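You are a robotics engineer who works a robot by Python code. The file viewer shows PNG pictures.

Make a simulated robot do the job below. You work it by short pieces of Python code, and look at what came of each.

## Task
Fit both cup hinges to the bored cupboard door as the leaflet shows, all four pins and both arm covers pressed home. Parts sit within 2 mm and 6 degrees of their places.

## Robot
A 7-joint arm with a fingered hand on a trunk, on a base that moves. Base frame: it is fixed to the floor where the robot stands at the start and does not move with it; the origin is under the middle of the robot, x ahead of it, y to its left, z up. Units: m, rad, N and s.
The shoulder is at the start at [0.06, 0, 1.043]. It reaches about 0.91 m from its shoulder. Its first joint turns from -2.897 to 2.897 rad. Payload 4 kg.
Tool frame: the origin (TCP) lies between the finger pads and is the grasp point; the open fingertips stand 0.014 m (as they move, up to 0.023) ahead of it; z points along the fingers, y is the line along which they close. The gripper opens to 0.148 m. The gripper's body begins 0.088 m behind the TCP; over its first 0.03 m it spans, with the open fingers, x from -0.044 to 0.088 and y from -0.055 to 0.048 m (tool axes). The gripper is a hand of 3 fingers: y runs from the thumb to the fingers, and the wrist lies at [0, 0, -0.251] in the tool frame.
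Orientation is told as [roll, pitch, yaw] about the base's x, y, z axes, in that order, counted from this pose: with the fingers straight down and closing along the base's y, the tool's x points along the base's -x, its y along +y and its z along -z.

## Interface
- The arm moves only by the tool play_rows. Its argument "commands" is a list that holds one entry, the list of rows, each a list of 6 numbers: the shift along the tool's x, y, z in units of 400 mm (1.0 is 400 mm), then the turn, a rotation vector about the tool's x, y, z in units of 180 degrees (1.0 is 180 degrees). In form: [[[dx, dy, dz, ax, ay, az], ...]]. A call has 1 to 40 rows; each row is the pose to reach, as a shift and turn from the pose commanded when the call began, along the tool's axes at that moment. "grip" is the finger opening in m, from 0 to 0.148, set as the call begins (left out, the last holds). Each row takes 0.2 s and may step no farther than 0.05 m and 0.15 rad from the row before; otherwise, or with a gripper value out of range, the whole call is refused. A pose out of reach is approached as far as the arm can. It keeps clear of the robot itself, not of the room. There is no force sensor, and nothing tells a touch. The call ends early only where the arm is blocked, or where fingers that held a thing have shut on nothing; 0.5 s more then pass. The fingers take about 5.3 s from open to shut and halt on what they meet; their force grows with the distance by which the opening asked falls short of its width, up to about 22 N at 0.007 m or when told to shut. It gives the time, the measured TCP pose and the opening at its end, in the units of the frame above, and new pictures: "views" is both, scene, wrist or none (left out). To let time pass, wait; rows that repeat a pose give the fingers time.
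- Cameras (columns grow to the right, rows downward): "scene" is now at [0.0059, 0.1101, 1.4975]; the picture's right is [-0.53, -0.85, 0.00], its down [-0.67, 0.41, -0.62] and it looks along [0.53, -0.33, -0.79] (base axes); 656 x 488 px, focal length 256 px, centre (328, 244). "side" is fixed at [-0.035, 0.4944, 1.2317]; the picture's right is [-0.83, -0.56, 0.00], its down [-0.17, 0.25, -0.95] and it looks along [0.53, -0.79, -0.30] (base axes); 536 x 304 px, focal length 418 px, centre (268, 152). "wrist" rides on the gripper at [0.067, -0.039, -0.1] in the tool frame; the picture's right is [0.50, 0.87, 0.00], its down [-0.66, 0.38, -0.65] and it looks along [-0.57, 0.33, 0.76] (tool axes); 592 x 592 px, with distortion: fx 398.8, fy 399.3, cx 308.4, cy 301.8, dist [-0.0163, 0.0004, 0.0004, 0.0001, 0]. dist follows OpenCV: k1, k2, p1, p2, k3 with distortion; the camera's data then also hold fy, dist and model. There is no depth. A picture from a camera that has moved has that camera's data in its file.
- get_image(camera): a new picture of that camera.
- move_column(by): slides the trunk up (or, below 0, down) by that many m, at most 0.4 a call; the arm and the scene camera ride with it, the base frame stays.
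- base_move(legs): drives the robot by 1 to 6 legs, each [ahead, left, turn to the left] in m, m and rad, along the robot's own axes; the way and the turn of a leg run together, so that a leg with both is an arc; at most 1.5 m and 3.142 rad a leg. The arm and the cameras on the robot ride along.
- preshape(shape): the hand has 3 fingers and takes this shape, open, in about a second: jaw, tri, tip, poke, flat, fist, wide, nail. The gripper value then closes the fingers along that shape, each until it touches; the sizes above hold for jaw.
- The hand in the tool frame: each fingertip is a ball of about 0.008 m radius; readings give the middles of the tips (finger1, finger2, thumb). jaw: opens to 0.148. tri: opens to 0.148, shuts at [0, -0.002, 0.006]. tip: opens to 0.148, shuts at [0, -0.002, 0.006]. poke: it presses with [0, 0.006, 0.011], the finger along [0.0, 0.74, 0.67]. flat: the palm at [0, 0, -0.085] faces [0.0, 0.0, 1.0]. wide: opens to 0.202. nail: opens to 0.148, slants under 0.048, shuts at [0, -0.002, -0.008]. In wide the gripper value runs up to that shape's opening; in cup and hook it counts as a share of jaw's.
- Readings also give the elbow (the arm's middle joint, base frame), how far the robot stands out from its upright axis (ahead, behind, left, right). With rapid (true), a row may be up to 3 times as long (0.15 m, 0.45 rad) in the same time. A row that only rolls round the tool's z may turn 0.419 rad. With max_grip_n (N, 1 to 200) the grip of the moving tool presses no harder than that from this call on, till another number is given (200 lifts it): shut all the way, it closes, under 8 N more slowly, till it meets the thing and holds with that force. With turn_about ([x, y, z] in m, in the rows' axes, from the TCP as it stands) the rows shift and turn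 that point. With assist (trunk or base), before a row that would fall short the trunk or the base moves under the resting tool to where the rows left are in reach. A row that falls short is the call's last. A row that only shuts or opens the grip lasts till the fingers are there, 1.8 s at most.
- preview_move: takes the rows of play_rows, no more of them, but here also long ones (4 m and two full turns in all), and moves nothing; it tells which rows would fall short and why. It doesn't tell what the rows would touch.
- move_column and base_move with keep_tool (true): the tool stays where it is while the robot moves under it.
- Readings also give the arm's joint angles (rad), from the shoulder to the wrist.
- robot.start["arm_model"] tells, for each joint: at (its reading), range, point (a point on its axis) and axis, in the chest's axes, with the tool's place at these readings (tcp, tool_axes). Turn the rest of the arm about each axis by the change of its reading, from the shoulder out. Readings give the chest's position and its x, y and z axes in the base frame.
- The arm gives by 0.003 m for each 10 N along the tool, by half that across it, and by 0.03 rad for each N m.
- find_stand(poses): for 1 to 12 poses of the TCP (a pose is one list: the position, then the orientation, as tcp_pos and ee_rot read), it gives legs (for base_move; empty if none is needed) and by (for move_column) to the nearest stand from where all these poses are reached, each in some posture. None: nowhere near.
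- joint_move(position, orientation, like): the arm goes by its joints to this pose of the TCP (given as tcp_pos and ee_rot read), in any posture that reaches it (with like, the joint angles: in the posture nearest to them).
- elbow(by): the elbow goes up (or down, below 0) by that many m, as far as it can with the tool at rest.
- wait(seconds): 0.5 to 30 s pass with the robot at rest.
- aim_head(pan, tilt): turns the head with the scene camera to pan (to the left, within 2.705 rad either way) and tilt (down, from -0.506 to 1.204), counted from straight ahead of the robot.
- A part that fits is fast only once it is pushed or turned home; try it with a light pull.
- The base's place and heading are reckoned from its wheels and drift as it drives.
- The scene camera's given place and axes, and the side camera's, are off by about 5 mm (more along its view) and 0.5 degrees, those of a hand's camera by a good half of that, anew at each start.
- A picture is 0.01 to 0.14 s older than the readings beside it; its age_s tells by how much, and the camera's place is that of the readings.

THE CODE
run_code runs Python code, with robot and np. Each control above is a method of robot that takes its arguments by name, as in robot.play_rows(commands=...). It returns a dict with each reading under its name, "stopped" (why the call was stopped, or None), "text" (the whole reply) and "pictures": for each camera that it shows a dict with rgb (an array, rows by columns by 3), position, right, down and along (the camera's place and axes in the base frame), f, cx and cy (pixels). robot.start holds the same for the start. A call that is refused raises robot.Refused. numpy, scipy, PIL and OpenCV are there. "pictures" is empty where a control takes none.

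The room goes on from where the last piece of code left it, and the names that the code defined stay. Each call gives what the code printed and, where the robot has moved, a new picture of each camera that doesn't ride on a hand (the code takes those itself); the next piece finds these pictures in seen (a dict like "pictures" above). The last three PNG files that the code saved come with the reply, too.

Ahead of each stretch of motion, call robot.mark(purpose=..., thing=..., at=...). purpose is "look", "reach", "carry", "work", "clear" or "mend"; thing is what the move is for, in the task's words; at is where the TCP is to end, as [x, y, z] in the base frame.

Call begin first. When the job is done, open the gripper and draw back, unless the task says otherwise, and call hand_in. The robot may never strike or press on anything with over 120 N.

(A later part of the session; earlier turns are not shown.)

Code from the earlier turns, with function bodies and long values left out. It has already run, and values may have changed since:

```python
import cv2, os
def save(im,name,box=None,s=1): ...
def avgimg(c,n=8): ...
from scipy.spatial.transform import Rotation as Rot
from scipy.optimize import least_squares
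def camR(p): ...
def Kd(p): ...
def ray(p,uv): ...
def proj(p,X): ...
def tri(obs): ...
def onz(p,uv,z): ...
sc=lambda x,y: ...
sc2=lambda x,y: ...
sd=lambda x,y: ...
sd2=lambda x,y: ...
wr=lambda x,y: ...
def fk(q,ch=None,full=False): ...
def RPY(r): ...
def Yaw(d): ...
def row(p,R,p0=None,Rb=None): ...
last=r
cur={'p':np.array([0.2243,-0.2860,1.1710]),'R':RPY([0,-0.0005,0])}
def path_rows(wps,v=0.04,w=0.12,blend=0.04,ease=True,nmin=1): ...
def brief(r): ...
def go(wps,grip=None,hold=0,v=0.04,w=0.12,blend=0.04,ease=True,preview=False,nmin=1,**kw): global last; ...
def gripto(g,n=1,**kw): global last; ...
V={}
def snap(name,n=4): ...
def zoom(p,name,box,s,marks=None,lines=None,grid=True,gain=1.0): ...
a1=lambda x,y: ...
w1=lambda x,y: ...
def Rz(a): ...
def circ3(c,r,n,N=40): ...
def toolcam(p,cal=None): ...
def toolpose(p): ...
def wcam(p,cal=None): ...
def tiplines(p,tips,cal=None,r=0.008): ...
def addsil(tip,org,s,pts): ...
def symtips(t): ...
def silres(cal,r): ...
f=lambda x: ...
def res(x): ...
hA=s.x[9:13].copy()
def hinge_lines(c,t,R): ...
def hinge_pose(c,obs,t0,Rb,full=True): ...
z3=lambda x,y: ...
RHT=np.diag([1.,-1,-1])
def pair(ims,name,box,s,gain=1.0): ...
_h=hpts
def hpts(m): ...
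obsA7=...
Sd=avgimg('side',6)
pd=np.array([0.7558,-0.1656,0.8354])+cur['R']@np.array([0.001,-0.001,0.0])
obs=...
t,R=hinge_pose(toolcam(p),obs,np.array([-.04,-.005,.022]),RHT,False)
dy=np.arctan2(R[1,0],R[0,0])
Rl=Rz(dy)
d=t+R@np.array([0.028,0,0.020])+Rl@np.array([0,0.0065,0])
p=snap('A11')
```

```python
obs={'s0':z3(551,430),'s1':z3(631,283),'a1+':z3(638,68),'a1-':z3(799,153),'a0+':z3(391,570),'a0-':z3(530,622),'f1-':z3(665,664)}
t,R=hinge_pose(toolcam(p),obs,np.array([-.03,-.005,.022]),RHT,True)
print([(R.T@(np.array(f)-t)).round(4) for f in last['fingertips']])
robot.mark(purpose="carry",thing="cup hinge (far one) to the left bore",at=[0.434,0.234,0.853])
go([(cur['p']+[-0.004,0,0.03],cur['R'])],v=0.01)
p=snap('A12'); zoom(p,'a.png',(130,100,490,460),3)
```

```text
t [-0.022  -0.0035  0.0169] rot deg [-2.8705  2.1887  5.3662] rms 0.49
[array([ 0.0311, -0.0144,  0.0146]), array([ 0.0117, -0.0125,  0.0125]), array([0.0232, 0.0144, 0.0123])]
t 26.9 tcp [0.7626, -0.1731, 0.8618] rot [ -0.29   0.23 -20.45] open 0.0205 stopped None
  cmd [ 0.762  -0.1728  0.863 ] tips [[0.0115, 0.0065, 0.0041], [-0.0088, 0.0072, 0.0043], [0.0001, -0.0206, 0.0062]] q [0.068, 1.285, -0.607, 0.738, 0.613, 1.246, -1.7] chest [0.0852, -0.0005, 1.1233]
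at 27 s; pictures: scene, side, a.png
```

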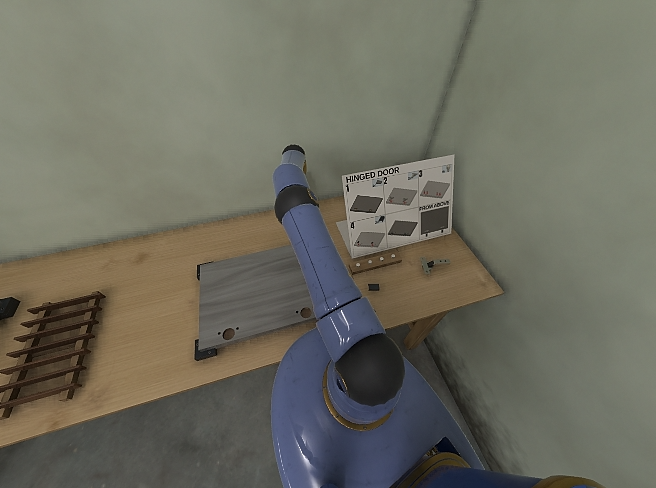

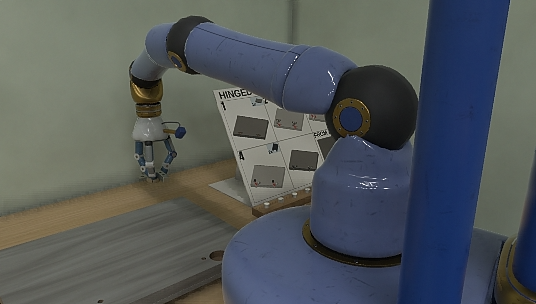

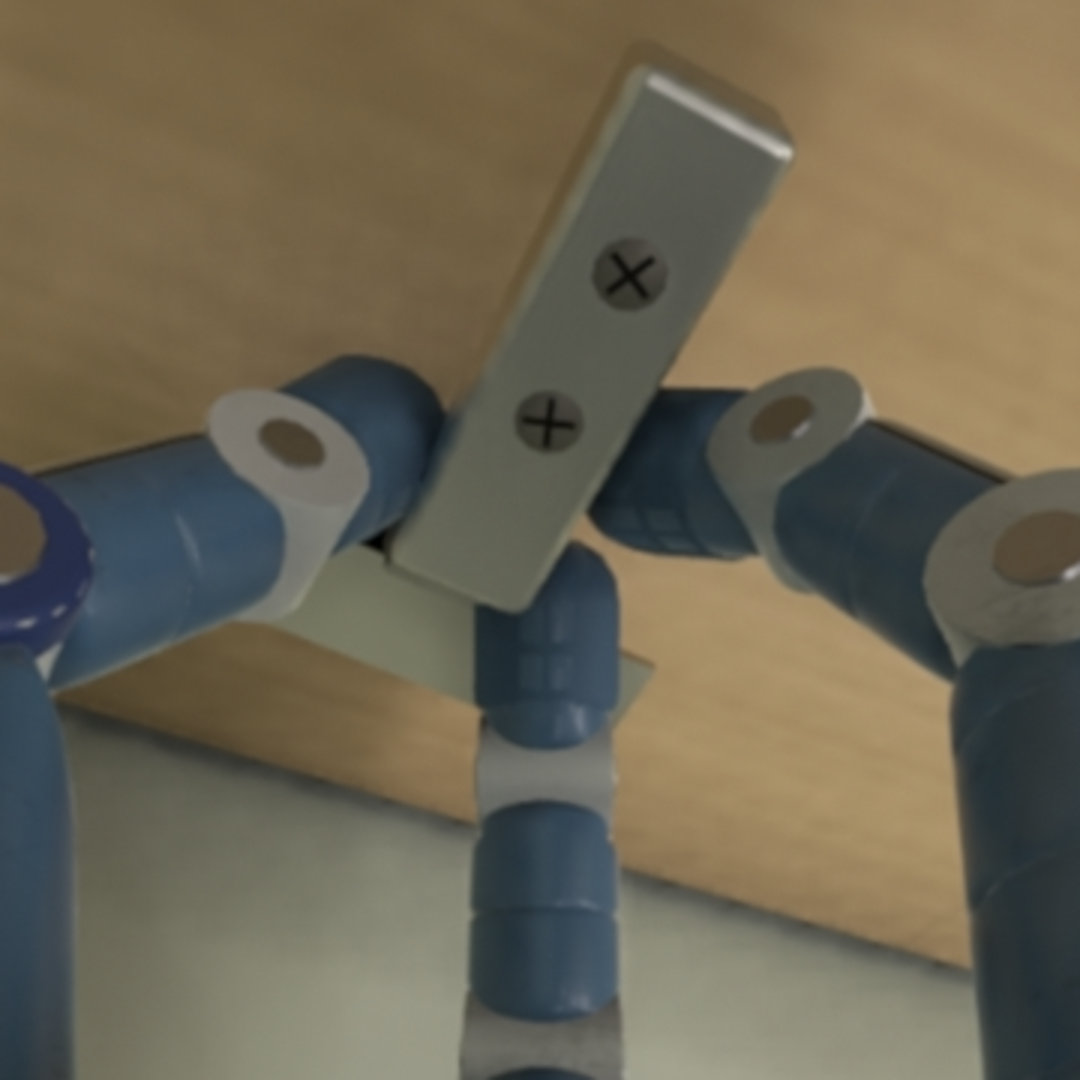

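```python
p0=cur['p'].copy()
go([(p0+[-0.012,0.004,0.037],cur['R']),([0.585,0.165,0.895],Yaw(-18))],v=0.035,blend=0.02)
p=snap('A13',2); zoom(p,'a.png',(130,100,490,460),3)
if last['opening']>0.015:
    last=robot.base_move(legs=[[-0.10,0,0]]); print(last['text'])
    p=snap('L1'); zoom(p,'b.png',(0,0,592,592),1.8); print(toolpose(p)[0])
```

```text
t 29.9 tcp [0.5865, 0.1647, 0.8962] rot [ -0.34   0.   -18.11] open 0.0206 stopped None
  cmd [0.585 0.165 0.895] tips [[0.0115, 0.0065, 0.0041], [-0.0083, 0.0065, 0.0051], [0.0001, -0.0206, 0.0062]] q [-0.859, 0.77, -0.675, 1.777, 0.627, 0.826, -1.377] chest [0.0851, -0.0003, 1.1238]
t: 31.1
tcp_pos: [0.4882, 0.166, 0.8953]
ee_rot: [-0.004, 0.002, -0.316]
opening: 0.0206
shape: jaw
fingertips: [[0.0115, 0.0065, 0.0041], [-0.0083, 0.0065, 0.0051], [0.0001, -0.0206, 0.0062]]
joint angles: [-0.857, 0.77, -0.674, 1.777, 0.628, 0.826, -1.379]
elbow: [0.2276, 0.1771, 1.3478]
trunk travel left (down, up): [-0.558, 0.032]
robot x, y, heading: [-0.011, 0.0017, -0.0]
stands out: [0.56, 0.298, 0.302, 0.262]
chest position: [-0.0143, -0.0, 1.1219]
chest axes: [[1.0, -0.0012, -0.001], [0.0012, 1.0, -0.0002], [0.001, 0.0002, 1.0]]
head pan, tilt: [-0.553, 0.902]
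[0.4876 0.1665 0.8955]
at 31 s; pictures: scene, side, a.png, b.png
```

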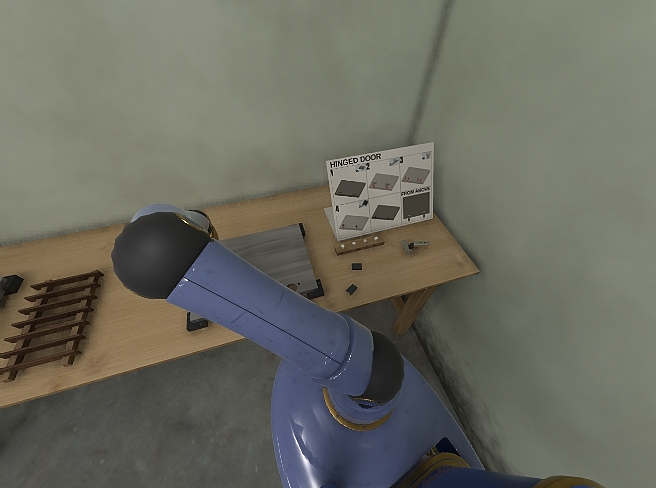

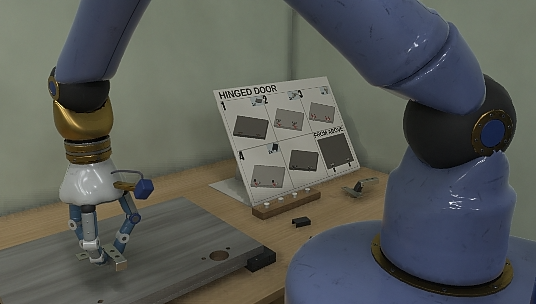

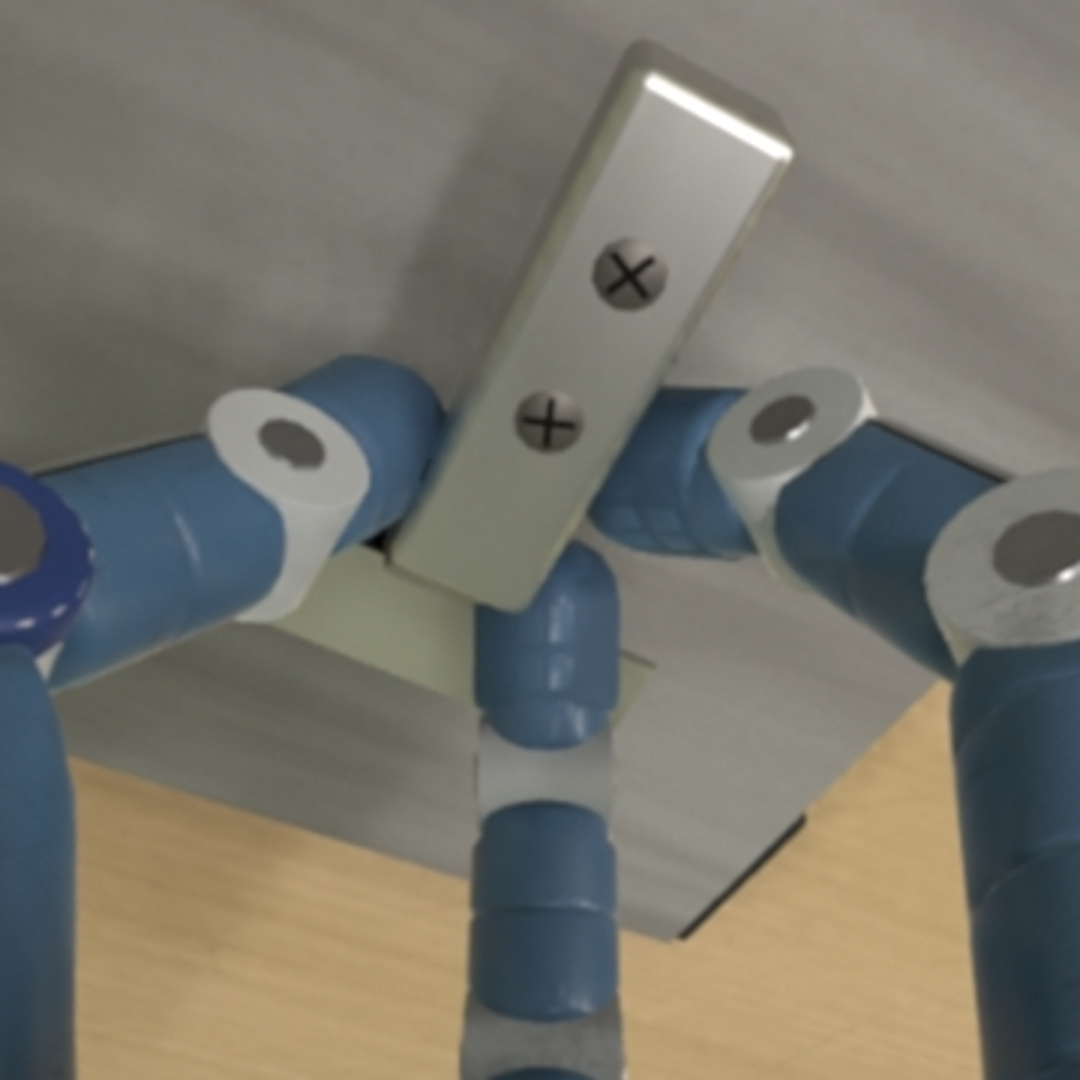

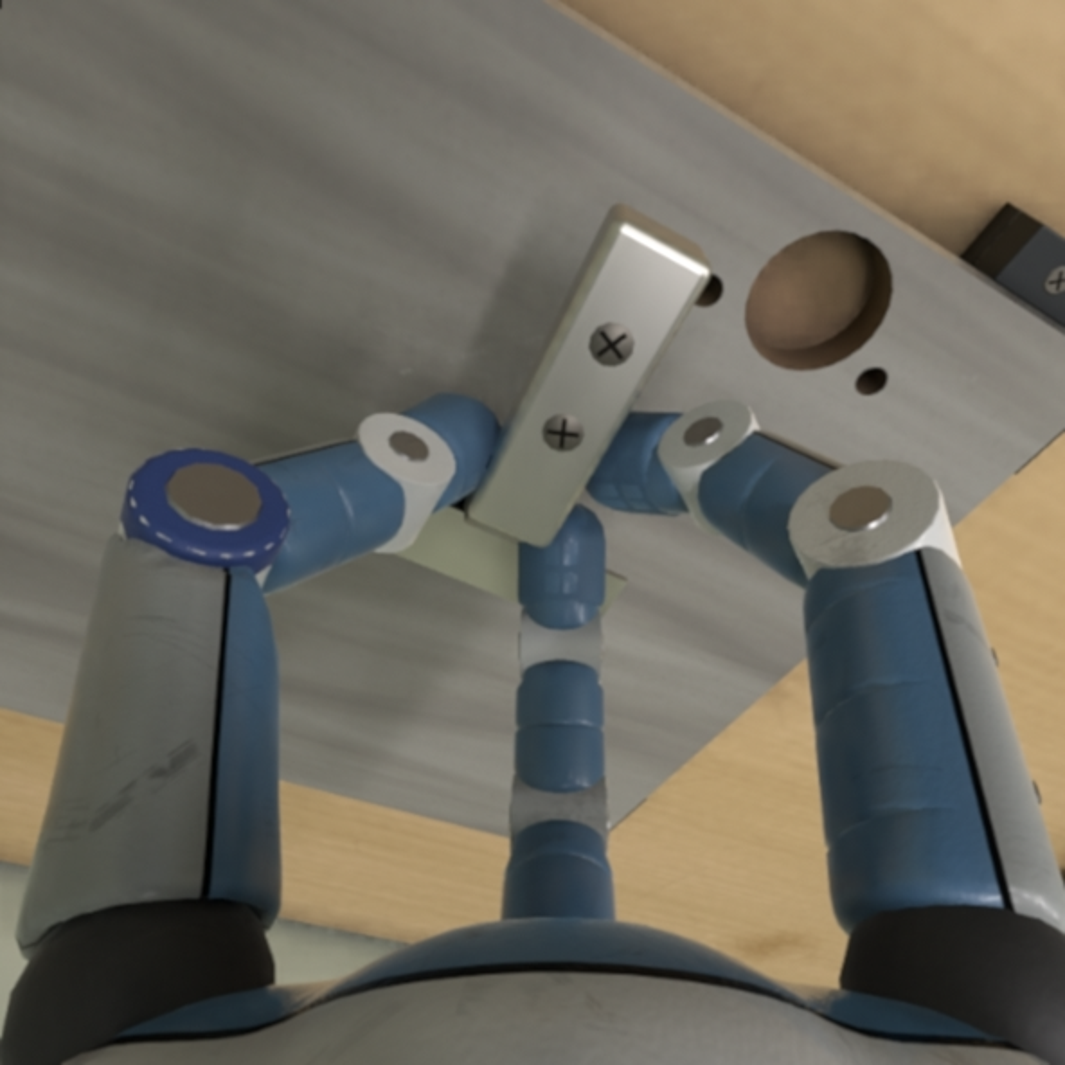

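```python
from scipy.ndimage import map_coordinates, gaussian_filter1d
cur['p']=np.array([0.4870,0.1657,0.8952]); cur['R']=Yaw(-18.0)
def find_edges(p,uv,n,rad=4,sign=0,thr=4,chan=None):
    im=np.asarray(p['rgb'],float)
    if chan is not None: im=(im@np.array(chan,float))[...,None]
    s=np.arange(-rad-1,rad+1.01,0.25); out=[];ok=[]
    for a,b in zip(uv,n):
        tn=np.array([-b[1],b[0]]); pr=0
        if not(3<a[0]<im.shape[1]-3 and 3<a[1]<im.shape[0]-3): out.append(a);ok.append(False);continue
        for o in(-1,0,1):
            q=a+o*tn+s[:,None]*b-0.5
            pr=pr+np.array([map_coordinates(im[...,k],[q[:,1],q[:,0]],order=1,mode='nearest') for k in range(im.shape[2])])/3
        g=gaussian_filter1d(pr,2.5,axis=1,order=1)*4
        m=np.linalg.norm(g,axis=0)
        if sign: m=m*(np.sign(g.sum(0))==sign)
        i=np.argmax(m[4:-4])+4
        good=m[i]>thr and m[i]>=m[i-1] and m[i]>=m[i+1]
        d=0.5*(m[i-1]-m[i+1])/(m[i-1]-2*m[i]+m[i+1]-1e-9) if good else 0
        out.append(a+(s[i]+0.25*d)*b);ok.append(good)
    return np.array(out),np.array(ok)
def normals(uv):
    t=np.gradient(uv,axis=0);t/=np.linalg.norm(t,axis=1)[:,None]+1e-12;return np.c_[-t[:,1],t[:,0]]
def circ(c,r,N=36,a0=0,a1=360):
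    t=np.radians(np.linspace(a0,a1,N,endpoint=False));return np.array(c,float)+r*np.c_[np.cos(t),np.sin(t),0*t]
def seg(a,b,N=20): return np.linspace(np.array(a,float),np.array(b,float),N)
def polymask(polys,dil=0):
    m=np.zeros((592,592),np.uint8)
    for P in polys: cv2.fillPoly(m,[np.array(P,np.int32)],1)
    if dil: m=cv2.dilate(m,np.ones((2*dil+1,2*dil+1),np.uint8))
    return m>0
def handmask(p,extra=[],dil=5):
    a=np.asarray(p['rgb'],float); m=((a[...,2]-a[...,0])>10).astype(np.uint8)
    m=cv2.morphologyEx(m,cv2.MORPH_OPEN,np.ones((3,3),np.uint8))
    m|=polymask([[(0,592),(0,490),(50,300),(70,250),(195,235),(215,220),(255,250),(235,310),(160,330),(175,510),(282,505),(285,320),(338,320),(345,505),(445,510),(435,330),(375,290),(360,235),(410,215),(520,260),(592,480),(592,592)]]+extra).astype(np.uint8)
    return cv2.dilate(m,np.ones((2*dil+1,2*dil+1),np.uint8))>0
def measure(p,c,curves,mask,rad=4,thr=4):
    E={}
    for k,cv in curves.items():
        X=cv[0] if isinstance(cv,tuple) else cv; kw=cv[1] if isinstance(cv,tuple) else {}
        uv=proj(c,X);n=normals(uv);e,ok=find_edges(p,uv,n,rad,**{'thr':thr,**kw})
        ok&=((X-c['position'])@c['along'])>0.02
        if mask is not None:
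            ij=np.clip(uv.astype(int),0,591); ok&=~mask[ij[:,1],ij[:,0]]
        E[k]=(e,n,ok)
    return E
def eres(c,curves,E):
    return np.concatenate([(((proj(c,cv[0] if isinstance(cv,tuple) else cv)-E[k][0])*E[k][1]).sum(1))[E[k][2]] for k,cv in curves.items()])
def xf(curves,t,R): return {k:((t+cv[0]@R.T,cv[1]) if isinstance(cv,tuple) else t+cv@R.T) for k,cv in curves.items()}
RB={'chan':[1,0,-1],'thr':3}
def doorL(g,bore=True):
    rb,rh,hu,ue,vl,uf=g
    C={'near':(seg([ue,-0.025,0],[ue,0.25,0],70),RB),'nearJ':seg([ue,-0.07,0],[ue,-0.045,0],8),'left':(seg([-0.03,-vl,0],[-0.22,-vl,0],40),RB),'far':(seg([-uf,-0.06,0],[-uf,0.28,0],40),RB)}
    if bore: C.update({'b':circ([0,0,0],rb,48),'h1':circ([hu,0.026,0],rh,16),'h2':circ([hu,-0.026,0],rh,16)})
    return C
c=wcam(V['L1']); print([onz(c,np.array(uv)/1.8,0.831) for uv in [(818,300),(706,290),(871,381),(606,830),(1040,450),(900,232)]])
c=wcam(V['A4']); print([onz(c,np.array(uv)/1.7,0.831) for uv in [(838,290),(738,274),(877,366)]])
```

```text
[array([0.4603, 0.2255, 0.831 ]), array([0.4638, 0.1979, 0.831 ]), array([0.4775, 0.2488, 0.831 ]), array([0.7207, 0.2403, 0.831 ]), array([0.487 , 0.3063, 0.831 ]), array([0.4414, 0.237 , 0.831 ])]
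[array([0.4622, 0.2263, 0.831 ]), array([0.4652, 0.1983, 0.831 ]), array([0.4795, 0.2496, 0.831 ])]
at 31 s; pictures: none, as the robot has not moved
```

```python
hingepoly=[[(340,110),(400,145),(305,305),(355,320),(335,345),(205,310),(255,280)]]
def fit_door(p,g,D,mask,curvef=doorL,freeg=False,tilt=0.002,rads=(8,4,2.5),zprior=None,verbose=True):
    c=wcam(p); x=np.r_[D[:4],0,0,g]
    def mk(x): return xf(curvef(x[6:] if freeg else g),x[:3],Rot.from_rotvec([x[4],x[5],0]).as_matrix()@Rz(x[3]))
    for rad in rads:
        E=measure(p,c,mk(x),mask,rad)
        f=lambda x:np.r_[eres(c,mk(x),E)/0.4,x[4:6]/tilt,(x[6:]-g)/0.01,0 if zprior is None else (x[2]-zprior[0])/zprior[1]]
        s=least_squares(f,x,loss='soft_l1',x_scale=1e-3);x=s.x
    if verbose: print('door',x[:3],'yaw',np.degrees(x[3]).round(2),'tilt',np.degrees(x[4:6]).round(2),'g',(x[6:]*1000).round(2),'mad',np.median(np.abs(eres(c,mk(x),E))).round(2),{k:int(e[2].sum()) for k,e in E.items()})
    return x,[proj(c,cv[0] if isinstance(cv,tuple) else cv) for cv in mk(x).values()],E
G=np.array([.0178,.0037,-.0095,.0225,.085,.27])
D0=np.array([.4603,.2255,.831,np.radians(164.9)])
c=wcam(V['L1']); print([Rz(D0[3]).T@(onz(c,np.array(uv)/1.8,0.831)-D0[:3]) for uv in [(400,808),(30,715),(700,750),(1040,450),(900,232),(620,50)]])
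```

```text
[array([-0.274 ,  0.0119,  0.    ]), array([-0.2758,  0.1673,  0.    ]), array([-0.1717, -0.0837,  0.    ]), array([-0.0047, -0.085 ,  0.    ]), array([ 0.0213, -0.0062,  0.    ]), array([0.0218, 0.0688, 0.    ])]
at 31 s; pictures: none, as the robot has not moved
```

```python
G=np.array([.0178,.0037,-.0095,.0215,.084,.275])
mL=handmask(V['L1'],hingepoly,3)
x4,L4,E=fit_door(V['A4'],G,D0+[.002,.001,0,0],handmask(V['A4']),freeg=True)
x1,L1,E=fit_door(V['L1'],x4[6:],D0,mL,freeg=True)
obs={'s0':z3(549,422),'s1':z3(630,274),'a1+':z3(638,61),'a1-':z3(798,148),'a0+':z3(385,565),'a0-':z3(521,616),'f1-':z3(657,665)}
tH,RH=hinge_pose(toolcam(p),obs,np.array([-.03,-.005,.022]),RHT,True)
zoom(V['L1'],'a.png',(180,80,592,380),3.2,lines=L1+[(l,1) for l in hinge_lines(toolcam(p),tH,RH)],gain=1.2)
zoom(V['A5'],'b.png',(165,150,395,360),5,gain=1.4)
```

```text
door [0.4621 0.2248 0.8348] yaw 164.81 tilt [0.13 0.27] g [ 17.28   3.91  -9.52  22.58  82.88 272.99] mad 0.07 {'near': 26, 'nearJ': 0, 'left': 18, 'far': 10, 'b': 48, 'h1': 16, 'h2': 16}
door [0.4606 0.2249 0.8337] yaw 164.91 tilt [0.04 0.11] g [ 17.3    3.91  -9.53  22.54  82.68 272.25] mad 0.07 {'near': 27, 'nearJ': 4, 'left': 23, 'far': 11, 'b': 48, 'h1': 6, 'h2': 16}
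t [-0.0223 -0.0045  0.017 ] rot deg [-3.0738  3.1198  4.4933] rms 0.41
at 31 s; pictures: a.png, b.png
```

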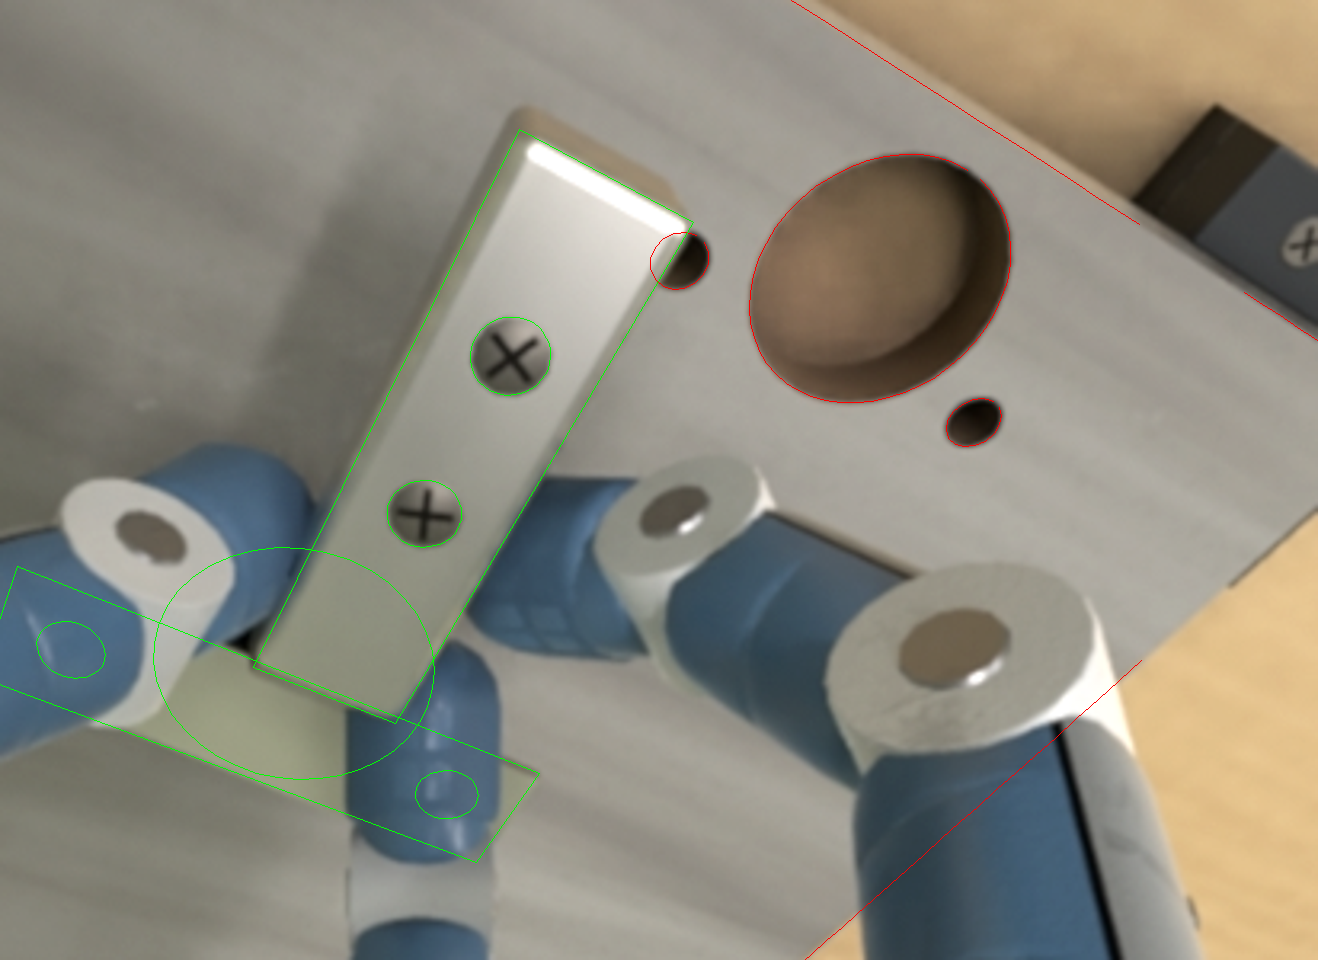

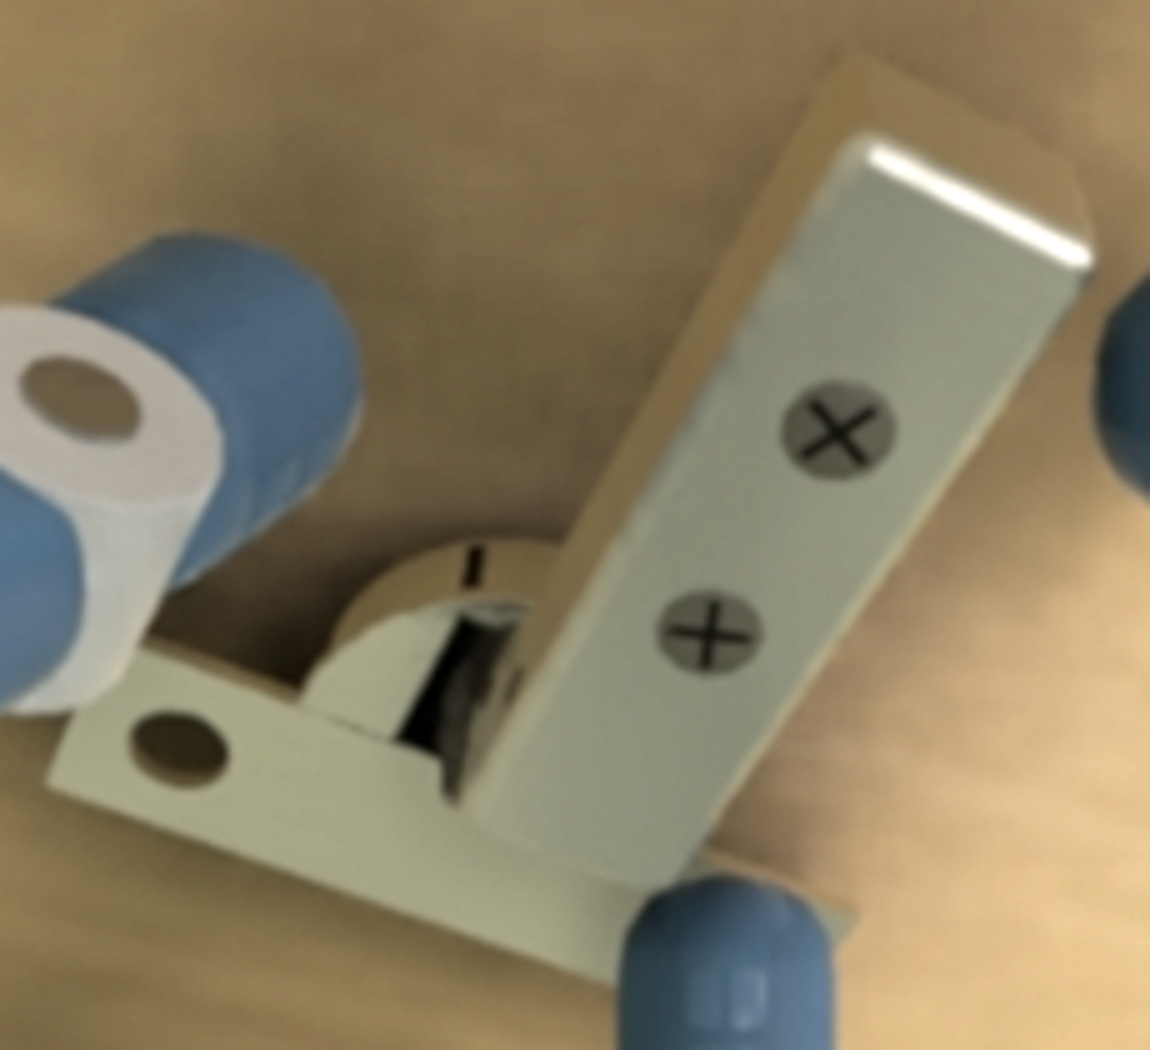

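```python
names='fa f0 f1 aw u0 u1 h s0 s1 hs rs rh hb rc wc wb awb u1b'.split()
HG=dict(zip(names,np.array([35.2,-18.6,-0.7,8,14.4,71.4,22.6,37.8,54.8,23.2,3.5,4.1,9.6,17,-2,-12,7.6,71])/1000))
def hcurves(g,which=None):
    g=dict(zip(names,g)) if not isinstance(g,dict) else g
    C={'s0':circ([g['s0'],0,g['hs']],g['rs'],16),'s1':circ([g['s1'],0,g['hs']],g['rs'],16),
     'h+':circ([-.0095,.026,0],g['rh'],16),'h-':circ([-.0095,-.026,0],g['rh'],16),
     'ffar':seg([g['f0'],.033,0],[g['f0'],-.033,0],33),'fe+':seg([-.017,g['fa'],0],[-.002,g['fa'],0],7),'fe-':seg([-.017,-g['fa'],0],[-.002,-g['fa'],0],9),
     'fn+':(seg([g['f1'],.019,0],[g['f1'],.033,0],7),{'chan':[-0.5,0.5,0.5],'thr':2}),'fn-':(seg([g['f1'],-.019,0],[g['f1'],-.034,0],9),{'chan':[-0.5,0.5,0.5],'thr':2}),
     'aR':seg([.018,-g['aw'],g['h']],[.068,-g['aw'],g['h']],25),'a0':seg([g['u0'],.006,g['h']],[g['u0'],-.006,g['h']],7),
     'aLb':seg([.025,g['awb'],g['hb']],[.068,g['awb'],g['hb']],20),'a1b':seg([g['u1b'],.006,g['hb']],[g['u1b'],-.006,g['hb']],7),
     'cup':circ([0,0,g['wc']],g['rc'],10,35,80),'cupb':circ([0,0,g['wb']],g['rc'],12,10,70)}
    return C if which is None else {k:C[k] for k in which}
def bluemask(p,dil=3):
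    return handmask(p,dil=dil)
def fmask(p,polys,dil=3):
    a=np.asarray(p['rgb'],float); m=((a[...,2]-a[...,0])>12).astype(np.uint8); m=cv2.morphologyEx(m,cv2.MORPH_OPEN,np.ones((5,5),np.uint8))
    m|=polymask(polys).astype(np.uint8); return cv2.dilate(m,np.ones((2*dil+1,2*dil+1),np.uint8))>0
Z3=lambda L:[z3(*q) for q in L]
tbl=['s0','s1','h+','ffar','fe+','fe-','fn+','fn-','aR','cup','cupb']
views=[('A2',[-.0387,-.0067,.0215],[0,0,.53],fmask(V['A2'],[Z3([(80,380),(260,400),(205,560),(165,590),(120,585)])]),tbl,True),
 ('A5',[-.0347,-.0011,.0215],[0,0,2.75],fmask(V['A5'],[Z3([(60,380),(240,400),(185,550),(150,578),(100,575)])]),tbl+['aLb','a1b'],True),
 ('A10',[-.0413,-.0077,.0224],[0,0,1.44],fmask(V['A10'],[Z3([(80,380),(260,400),(205,560),(165,585),(120,583)])]),tbl,True)]
t_,R_=toolpose(V['A1']); tA=R_.T@(hA[:3]-t_)
views.append(('A1',tA,[0,0,2.7],fmask(V['A1'],[]),tbl+['h-'],True))
inh=['s0','s1','ffar','fe-','aR','a0','aLb','a1b']
mh=fmask(V['A12'],[Z3([(210,400),(370,450),(300,610),(240,625)]),Z3([(478,700),(618,700),(618,830),(478,830)])],2)
views+=[('A12',tH,[-3.07,3.12,4.49],mh,inh+['fn-'],False),('L1',tH,[-3.07,3.12,4.49],mh,inh,False)]
g0=np.array([HG[k] for k in names]); ng=len(g0)
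x=np.r_[g0,np.concatenate([np.r_[v[1],np.radians(v[2])] for v in views])]
TC=toolcam(V['A2'])
def vc(x,i):
    y=x[ng+6*i:ng+6*i+6]; return xf(hcurves(x[:ng],views[i][4]),y[:3],RHT@Rot.from_rotvec(y[3:]).as_matrix())
for rad in (3,2,2):
    Es=[measure(V[v[0]],TC,vc(x,i),v[3],rad,thr=2) for i,v in enumerate(views)]
    def f(x):
        r=[eres(TC,vc(x,i),Es[i])/0.3 for i in range(len(views))]+[(x[:ng]-g0)/0.001]
        for i,v in enumerate(views):
            if v[5]:
                Rw=toolpose(V[v[0]])[1]@RHT@Rot.from_rotvec(x[ng+6*i+3:ng+6*i+6]).as_matrix(); r.append(Rw[:2,2]/0.003)
        return np.concatenate(r)
    s=least_squares(f,x,loss='soft_l1',x_scale=1e-3);x=s.x
sd_=np.sqrt(np.diag(np.linalg.inv(s.jac.T@s.jac)))
HG=dict(zip(names,x[:ng])); print({k:round(v*1000,2) for k,v in HG.items()})
for i,v in enumerate(views):
    y=x[ng+6*i:ng+6*i+6];e=sd_[ng+6*i:ng+6*i+6]; print(v[0],y[:3]*1000,np.degrees(y[3:]),'sd',(e[:3]*1000).round(2),np.degrees(e[3:]).round(2),np.median(np.abs(eres(TC,vc(x,i),Es[i]))).round(2))
def showE(p,name,box,s,c,curves,E,gain=1.3):
    zoom(p,name,box,s,lines=[(proj(c,cv[0] if isinstance(cv,tuple) else cv),1) for cv in curves.values()]+[np.array([q-[.3,0],q+[.3,0],q+[0,.3],q-[0,.3]]) for e in E.values() for q in e[0][e[2]]],gain=gain)
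showE(V['A5'],'a.png',(165,150,395,360),5,TC,vc(x,1),Es[1]);showE(V['L1'],'b.png',(195,105,415,345),4.5,TC,vc(x,5),Es[5])
xh=x.copy()
```

```text
{'fa': np.float64(35.02), 'f0': np.float64(-18.6), 'f1': np.float64(-0.39), 'aw': np.float64(8.03), 'u0': np.float64(14.53), 'u1': np.float64(71.4), 'h': np.float64(23.69), 's0': np.float64(37.71), 's1': np.float64(54.67), 'hs': np.float64(24.01), 'rs': np.float64(3.41), 'rh': np.float64(4.08), 'hb': np.float64(10.99), 'rc': np.float64(18.06), 'wc': np.float64(-1.87), 'wb': np.float64(-9.64), 'awb': np.float64(8.28), 'u1b': np.float64(71.47)}
A2 [-38.2554  -6.6097  21.3506] [-0.1452  0.0058  0.5987] sd [0.31 0.07 0.33] [0.1  0.11 0.08] 0.08
A5 [-34.4294  -1.2341  20.7762] [-0.0945  0.4156  2.7659] sd [0.26 0.06 0.28] [0.09 0.11 0.07] 0.1
A10 [-40.6822  -7.8312  21.5452] [-0.1033  0.0699  1.4485] sd [0.32 0.06 0.34] [0.09 0.11 0.08] 0.1
A1 [-52.0483   8.5043 101.8791] [-0.1734  0.2257  2.9934] sd [0.23 0.11 0.37] [0.09 0.16 0.06] 0.14
A12 [-22.5965  -3.9159  17.3995] [-4.6649  3.9824  4.1776] sd [0.28 0.15 0.33] [0.17 0.15 0.08] 0.12
L1 [-22.5801  -3.8719  17.4073] [-4.7897  3.9645  4.1752] sd [0.28 0.15 0.33] [0.17 0.15 0.08] 0.1
at 31 s; pictures: a.png, b.png
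```

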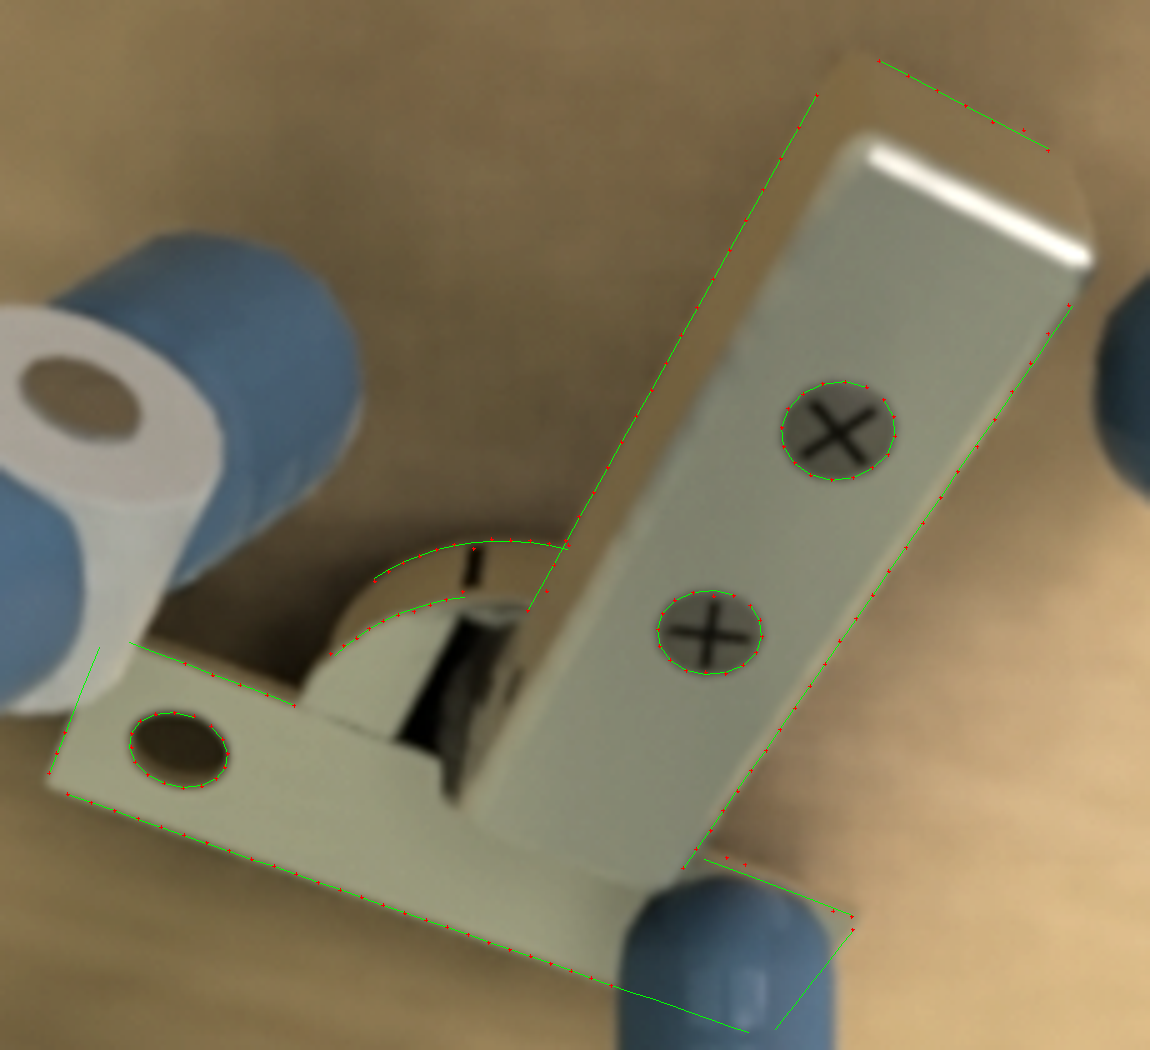

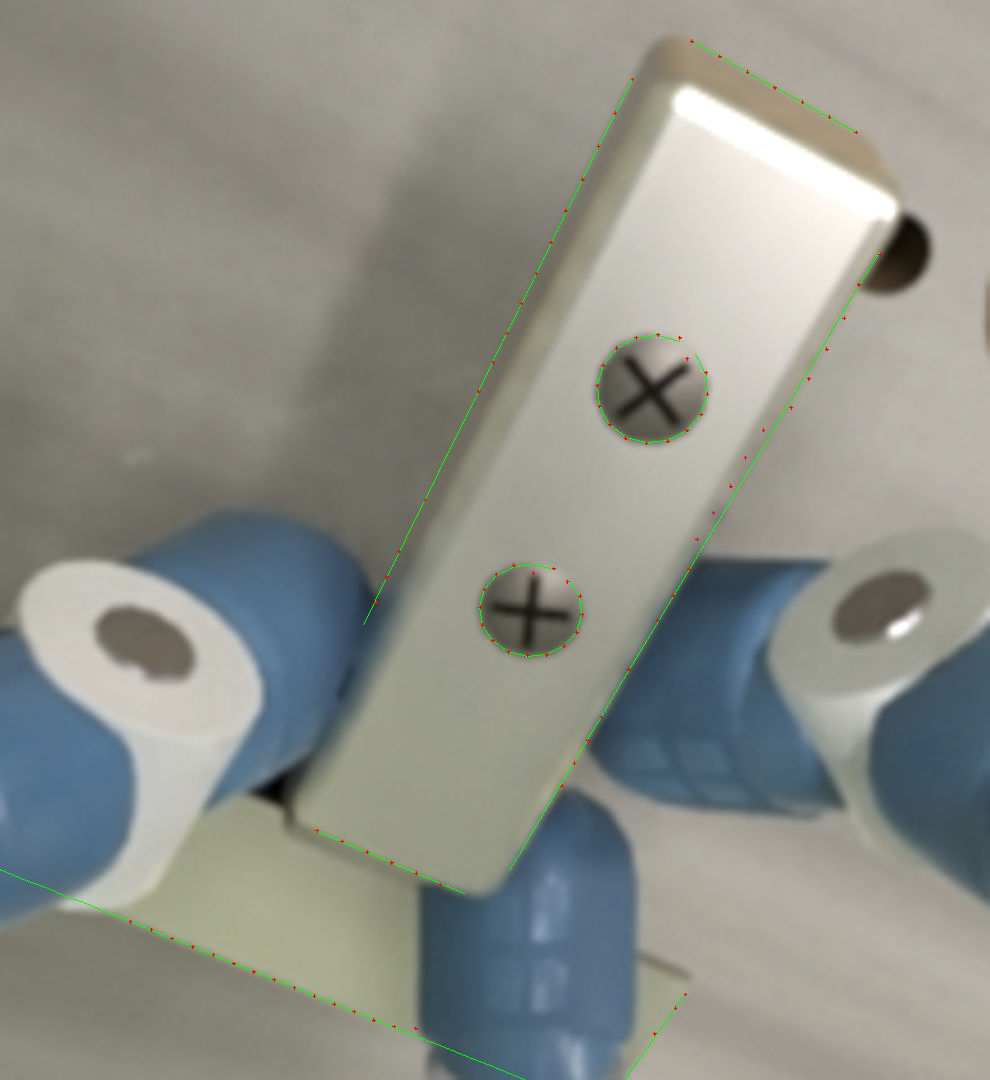

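```python
G=(x4[6:]+x1[6:])/2; DL=x1[:4].copy()
y=xh[ng+24:ng+30]; tH=y[:3].copy(); RH=RHT@Rot.from_rotvec(y[3:]).as_matrix()
def fit_hinge(p,t,R,mask,which,rads=(5,3,2),c=None,level=False):
    c=TC if c is None else c
    x=np.zeros(6); mk=lambda x:xf(hcurves(HG,which),t+x[:3],R@Rot.from_rotvec(x[3:]).as_matrix())
    for rad in rads:
        E=measure(p,c,mk(x),mask,rad,thr=2)
        s=least_squares(lambda x:np.r_[eres(c,mk(x),E)/0.3,x[:3]/0.02,x[3:]/0.2],x,loss='soft_l1',x_scale=1e-3);x=s.x
    t2,R2=t+x[:3],R@Rot.from_rotvec(x[3:]).as_matrix()
    print('hinge in tool',t2*1000,np.degrees(Rot.from_matrix(RHT.T@R2).as_rotvec()),'mad',np.median(np.abs(eres(c,mk(x),E))).round(2))
    return t2,R2,[(proj(c,cv[0] if isinstance(cv,tuple) else cv),1) for cv in mk(x).values()]
def rel(p,xd,t,R):
    tt,Rt=toolpose(p); Rd=Rot.from_rotvec([xd[4],xd[5],0]).as_matrix()@Rz(xd[3])
    e=Rd.T@(tt+Rt@t-xd[:3]); a=Rot.from_matrix(Rd.T@Rt@R).as_rotvec()
    print('part in door frame mm',(e*1000).round(2),'deg',np.degrees(a).round(2)); return e,a
Rt=Rz(DL[3])@RH.T; pt=DL[:3]+[0,0,0.0185]-Rt@tH
robot.mark(purpose="carry",thing="cup hinge (far one) into the left bore",at=list(map(float,pt-[0,0,0.0165])))
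go([(pt+[0,0,0.018],Rt),(pt,Rt)],v=0.025,blend=0.015)
p=snap('L2')
xd,Ld,E=fit_door(p,G,DL,handmask(p,hingepoly,3),lambda g:doorL(g,False),zprior=(DL[2],0.001))
t,R,Lh=fit_hinge(p,tH,RH,mh,inh); rel(p,xd,t,R)
zoom(p,'a.png',(0,0,592,592),1.9,lines=Ld+Lh,gain=1.2)
```

```text
t 32.5 tcp [0.4445, 0.2361, 0.8709] rot [ -5.16   3.84 -19.54] open 0.0206 stopped None
  cmd [0.4422 0.2371 0.8707] tips [[0.0115, 0.0065, 0.0041], [-0.0083, 0.0065, 0.0051], [0.0001, -0.0206, 0.0062]] q [-1.011, 0.864, -0.661, 1.698, 0.614, 0.922, -1.154] chest [-0.0147, 0.0, 1.1217]
door [0.4606 0.2243 0.8337] yaw 164.55 tilt [-0.  0.] g [ 17.29   3.91  -9.53  22.56  82.78 272.62] mad 0.02 {'near': 1, 'nearJ': 0, 'left': 12, 'far': 0}
hinge in tool [-22.6018  -3.9269  17.3574] [-4.7469  4.0235  4.1673] mad 0.15
part in door frame mm [-0.59 -0.33 19.06] deg [ 0.31 -0.09  0.31]
at 32 s; pictures: scene, side, a.png
```

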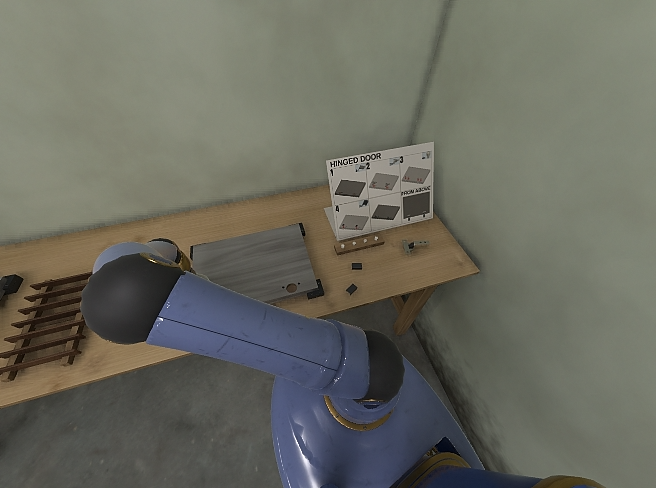

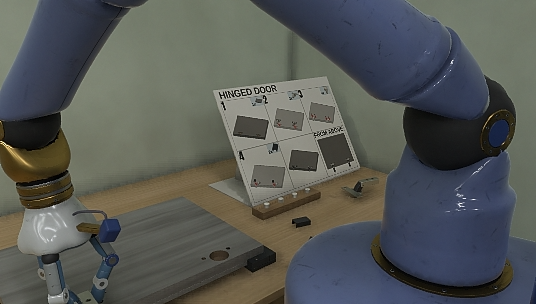

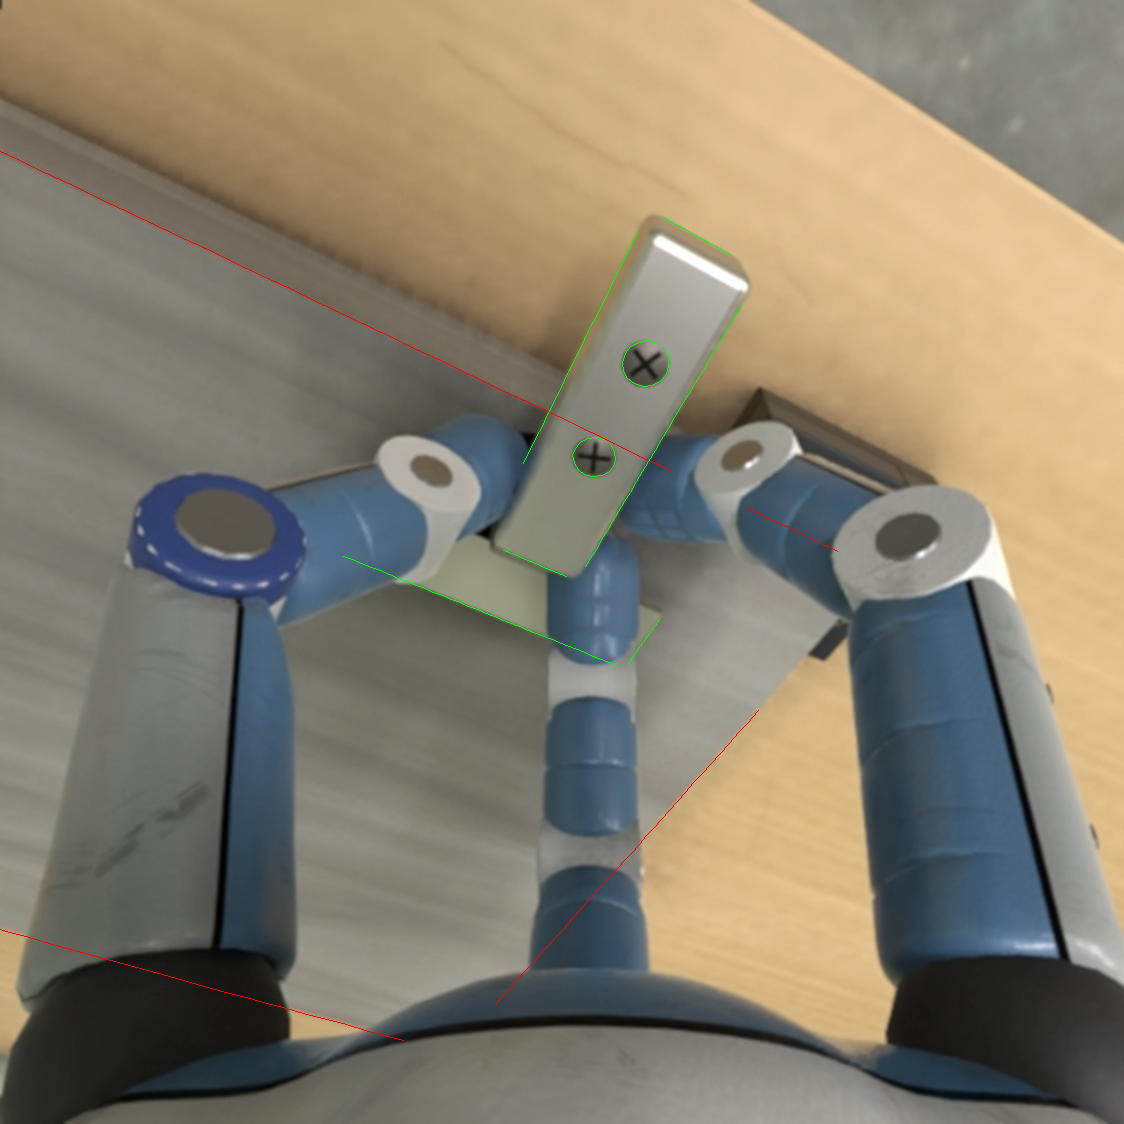

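```python
RG={'chan':[3,-2,-1],'thr':2}
def doorL2(g):
    C=doorL(g,False); C['near']=(C['near'][0],RG); C['left']=(seg([-0.02,-g[4],0],[-0.22,-g[4],0],80),RB); del C['nearJ']; return C
xd,Ld,E=fit_door(p,G,DL,handmask(p,hingepoly,3),doorL2,zprior=(DL[2],0.001),rads=(6,3,2.5))
rel(p,xd,t,R)
zoom(p,'a.png',(0,40,330,260),4,lines=Ld,marks=E['near'][0][E['near'][2]],gain=1.5)
```

```text
door [0.4607 0.2243 0.8337] yaw 164.62 tilt [-0.    0.01] g [ 17.29   3.91  -9.53  22.56  82.78 272.62] mad 0.1 {'near': 27, 'left': 27, 'far': 0}
part in door frame mm [-0.46 -0.37 19.06] deg [ 0.3  -0.07  0.24]
at 32 s; pictures: a.png
```

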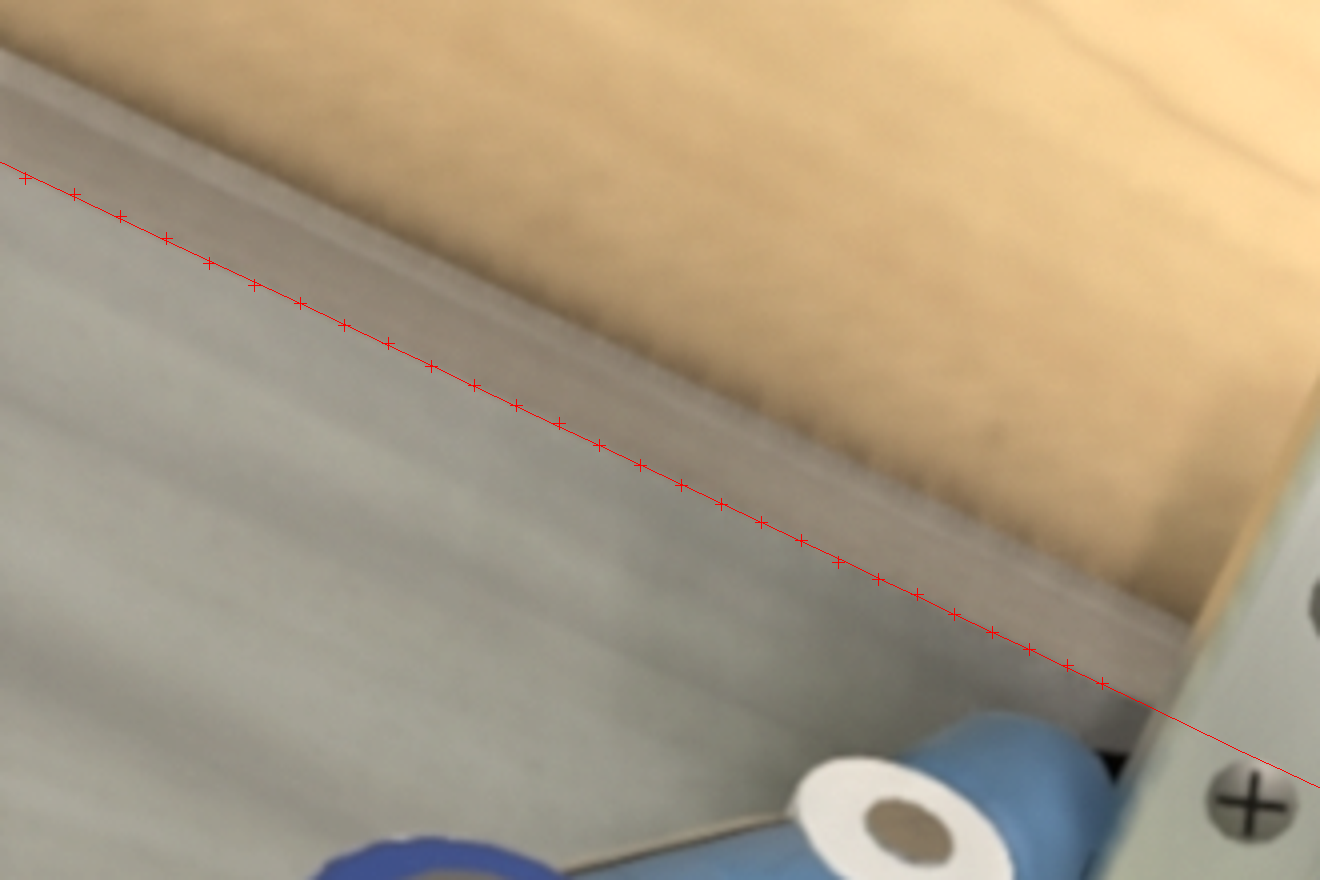

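```python
RD=Rz(DL[3])
go([(cur['p']+RD@np.array([0.0004,0.0004,-0.0105]),cur['R'])],v=0.004)
p=snap('L3')
xd,Ld,E=fit_door(p,G,DL,handmask(p,hingepoly,3),doorL2,zprior=(DL[2],0.001),rads=(6,3,2.5))
t,R,Lh=fit_hinge(p,tH,RH,mh,inh); rel(p,xd,t,R)
zoom(p,'a.png',(130,100,490,460),3,lines=Ld+Lh,gain=1.2)
```

```text
t 33.8 tcp [0.441, 0.2362, 0.8618] rot [ -5.27   3.67 -19.54] open 0.0209 stopped None
  cmd [0.4417 0.2368 0.8602] tips [[0.0126, 0.0058, 0.004], [-0.009, 0.0059, 0.0041], [0.0001, -0.0206, 0.0062]] q [-1.004, 0.88, -0.648, 1.702, 0.621, 0.902, -1.155] chest [-0.0151, 0.0, 1.1218]
door [0.4629 0.2257 0.8337] yaw 164.55 tilt [ 0.01 -0.03] g [ 17.29   3.91  -9.53  22.56  82.78 272.62] mad 0.1 {'near': 23, 'left': 26, 'far': 0}
hinge in tool [-23.7553  -3.7937  16.7879] [-4.6323  8.968   3.7108] mad 0.34
part in door frame mm [-0.46 -0.23 10.38] deg [0.58 5.   0.01]
at 34 s; pictures: scene, side, a.png
```

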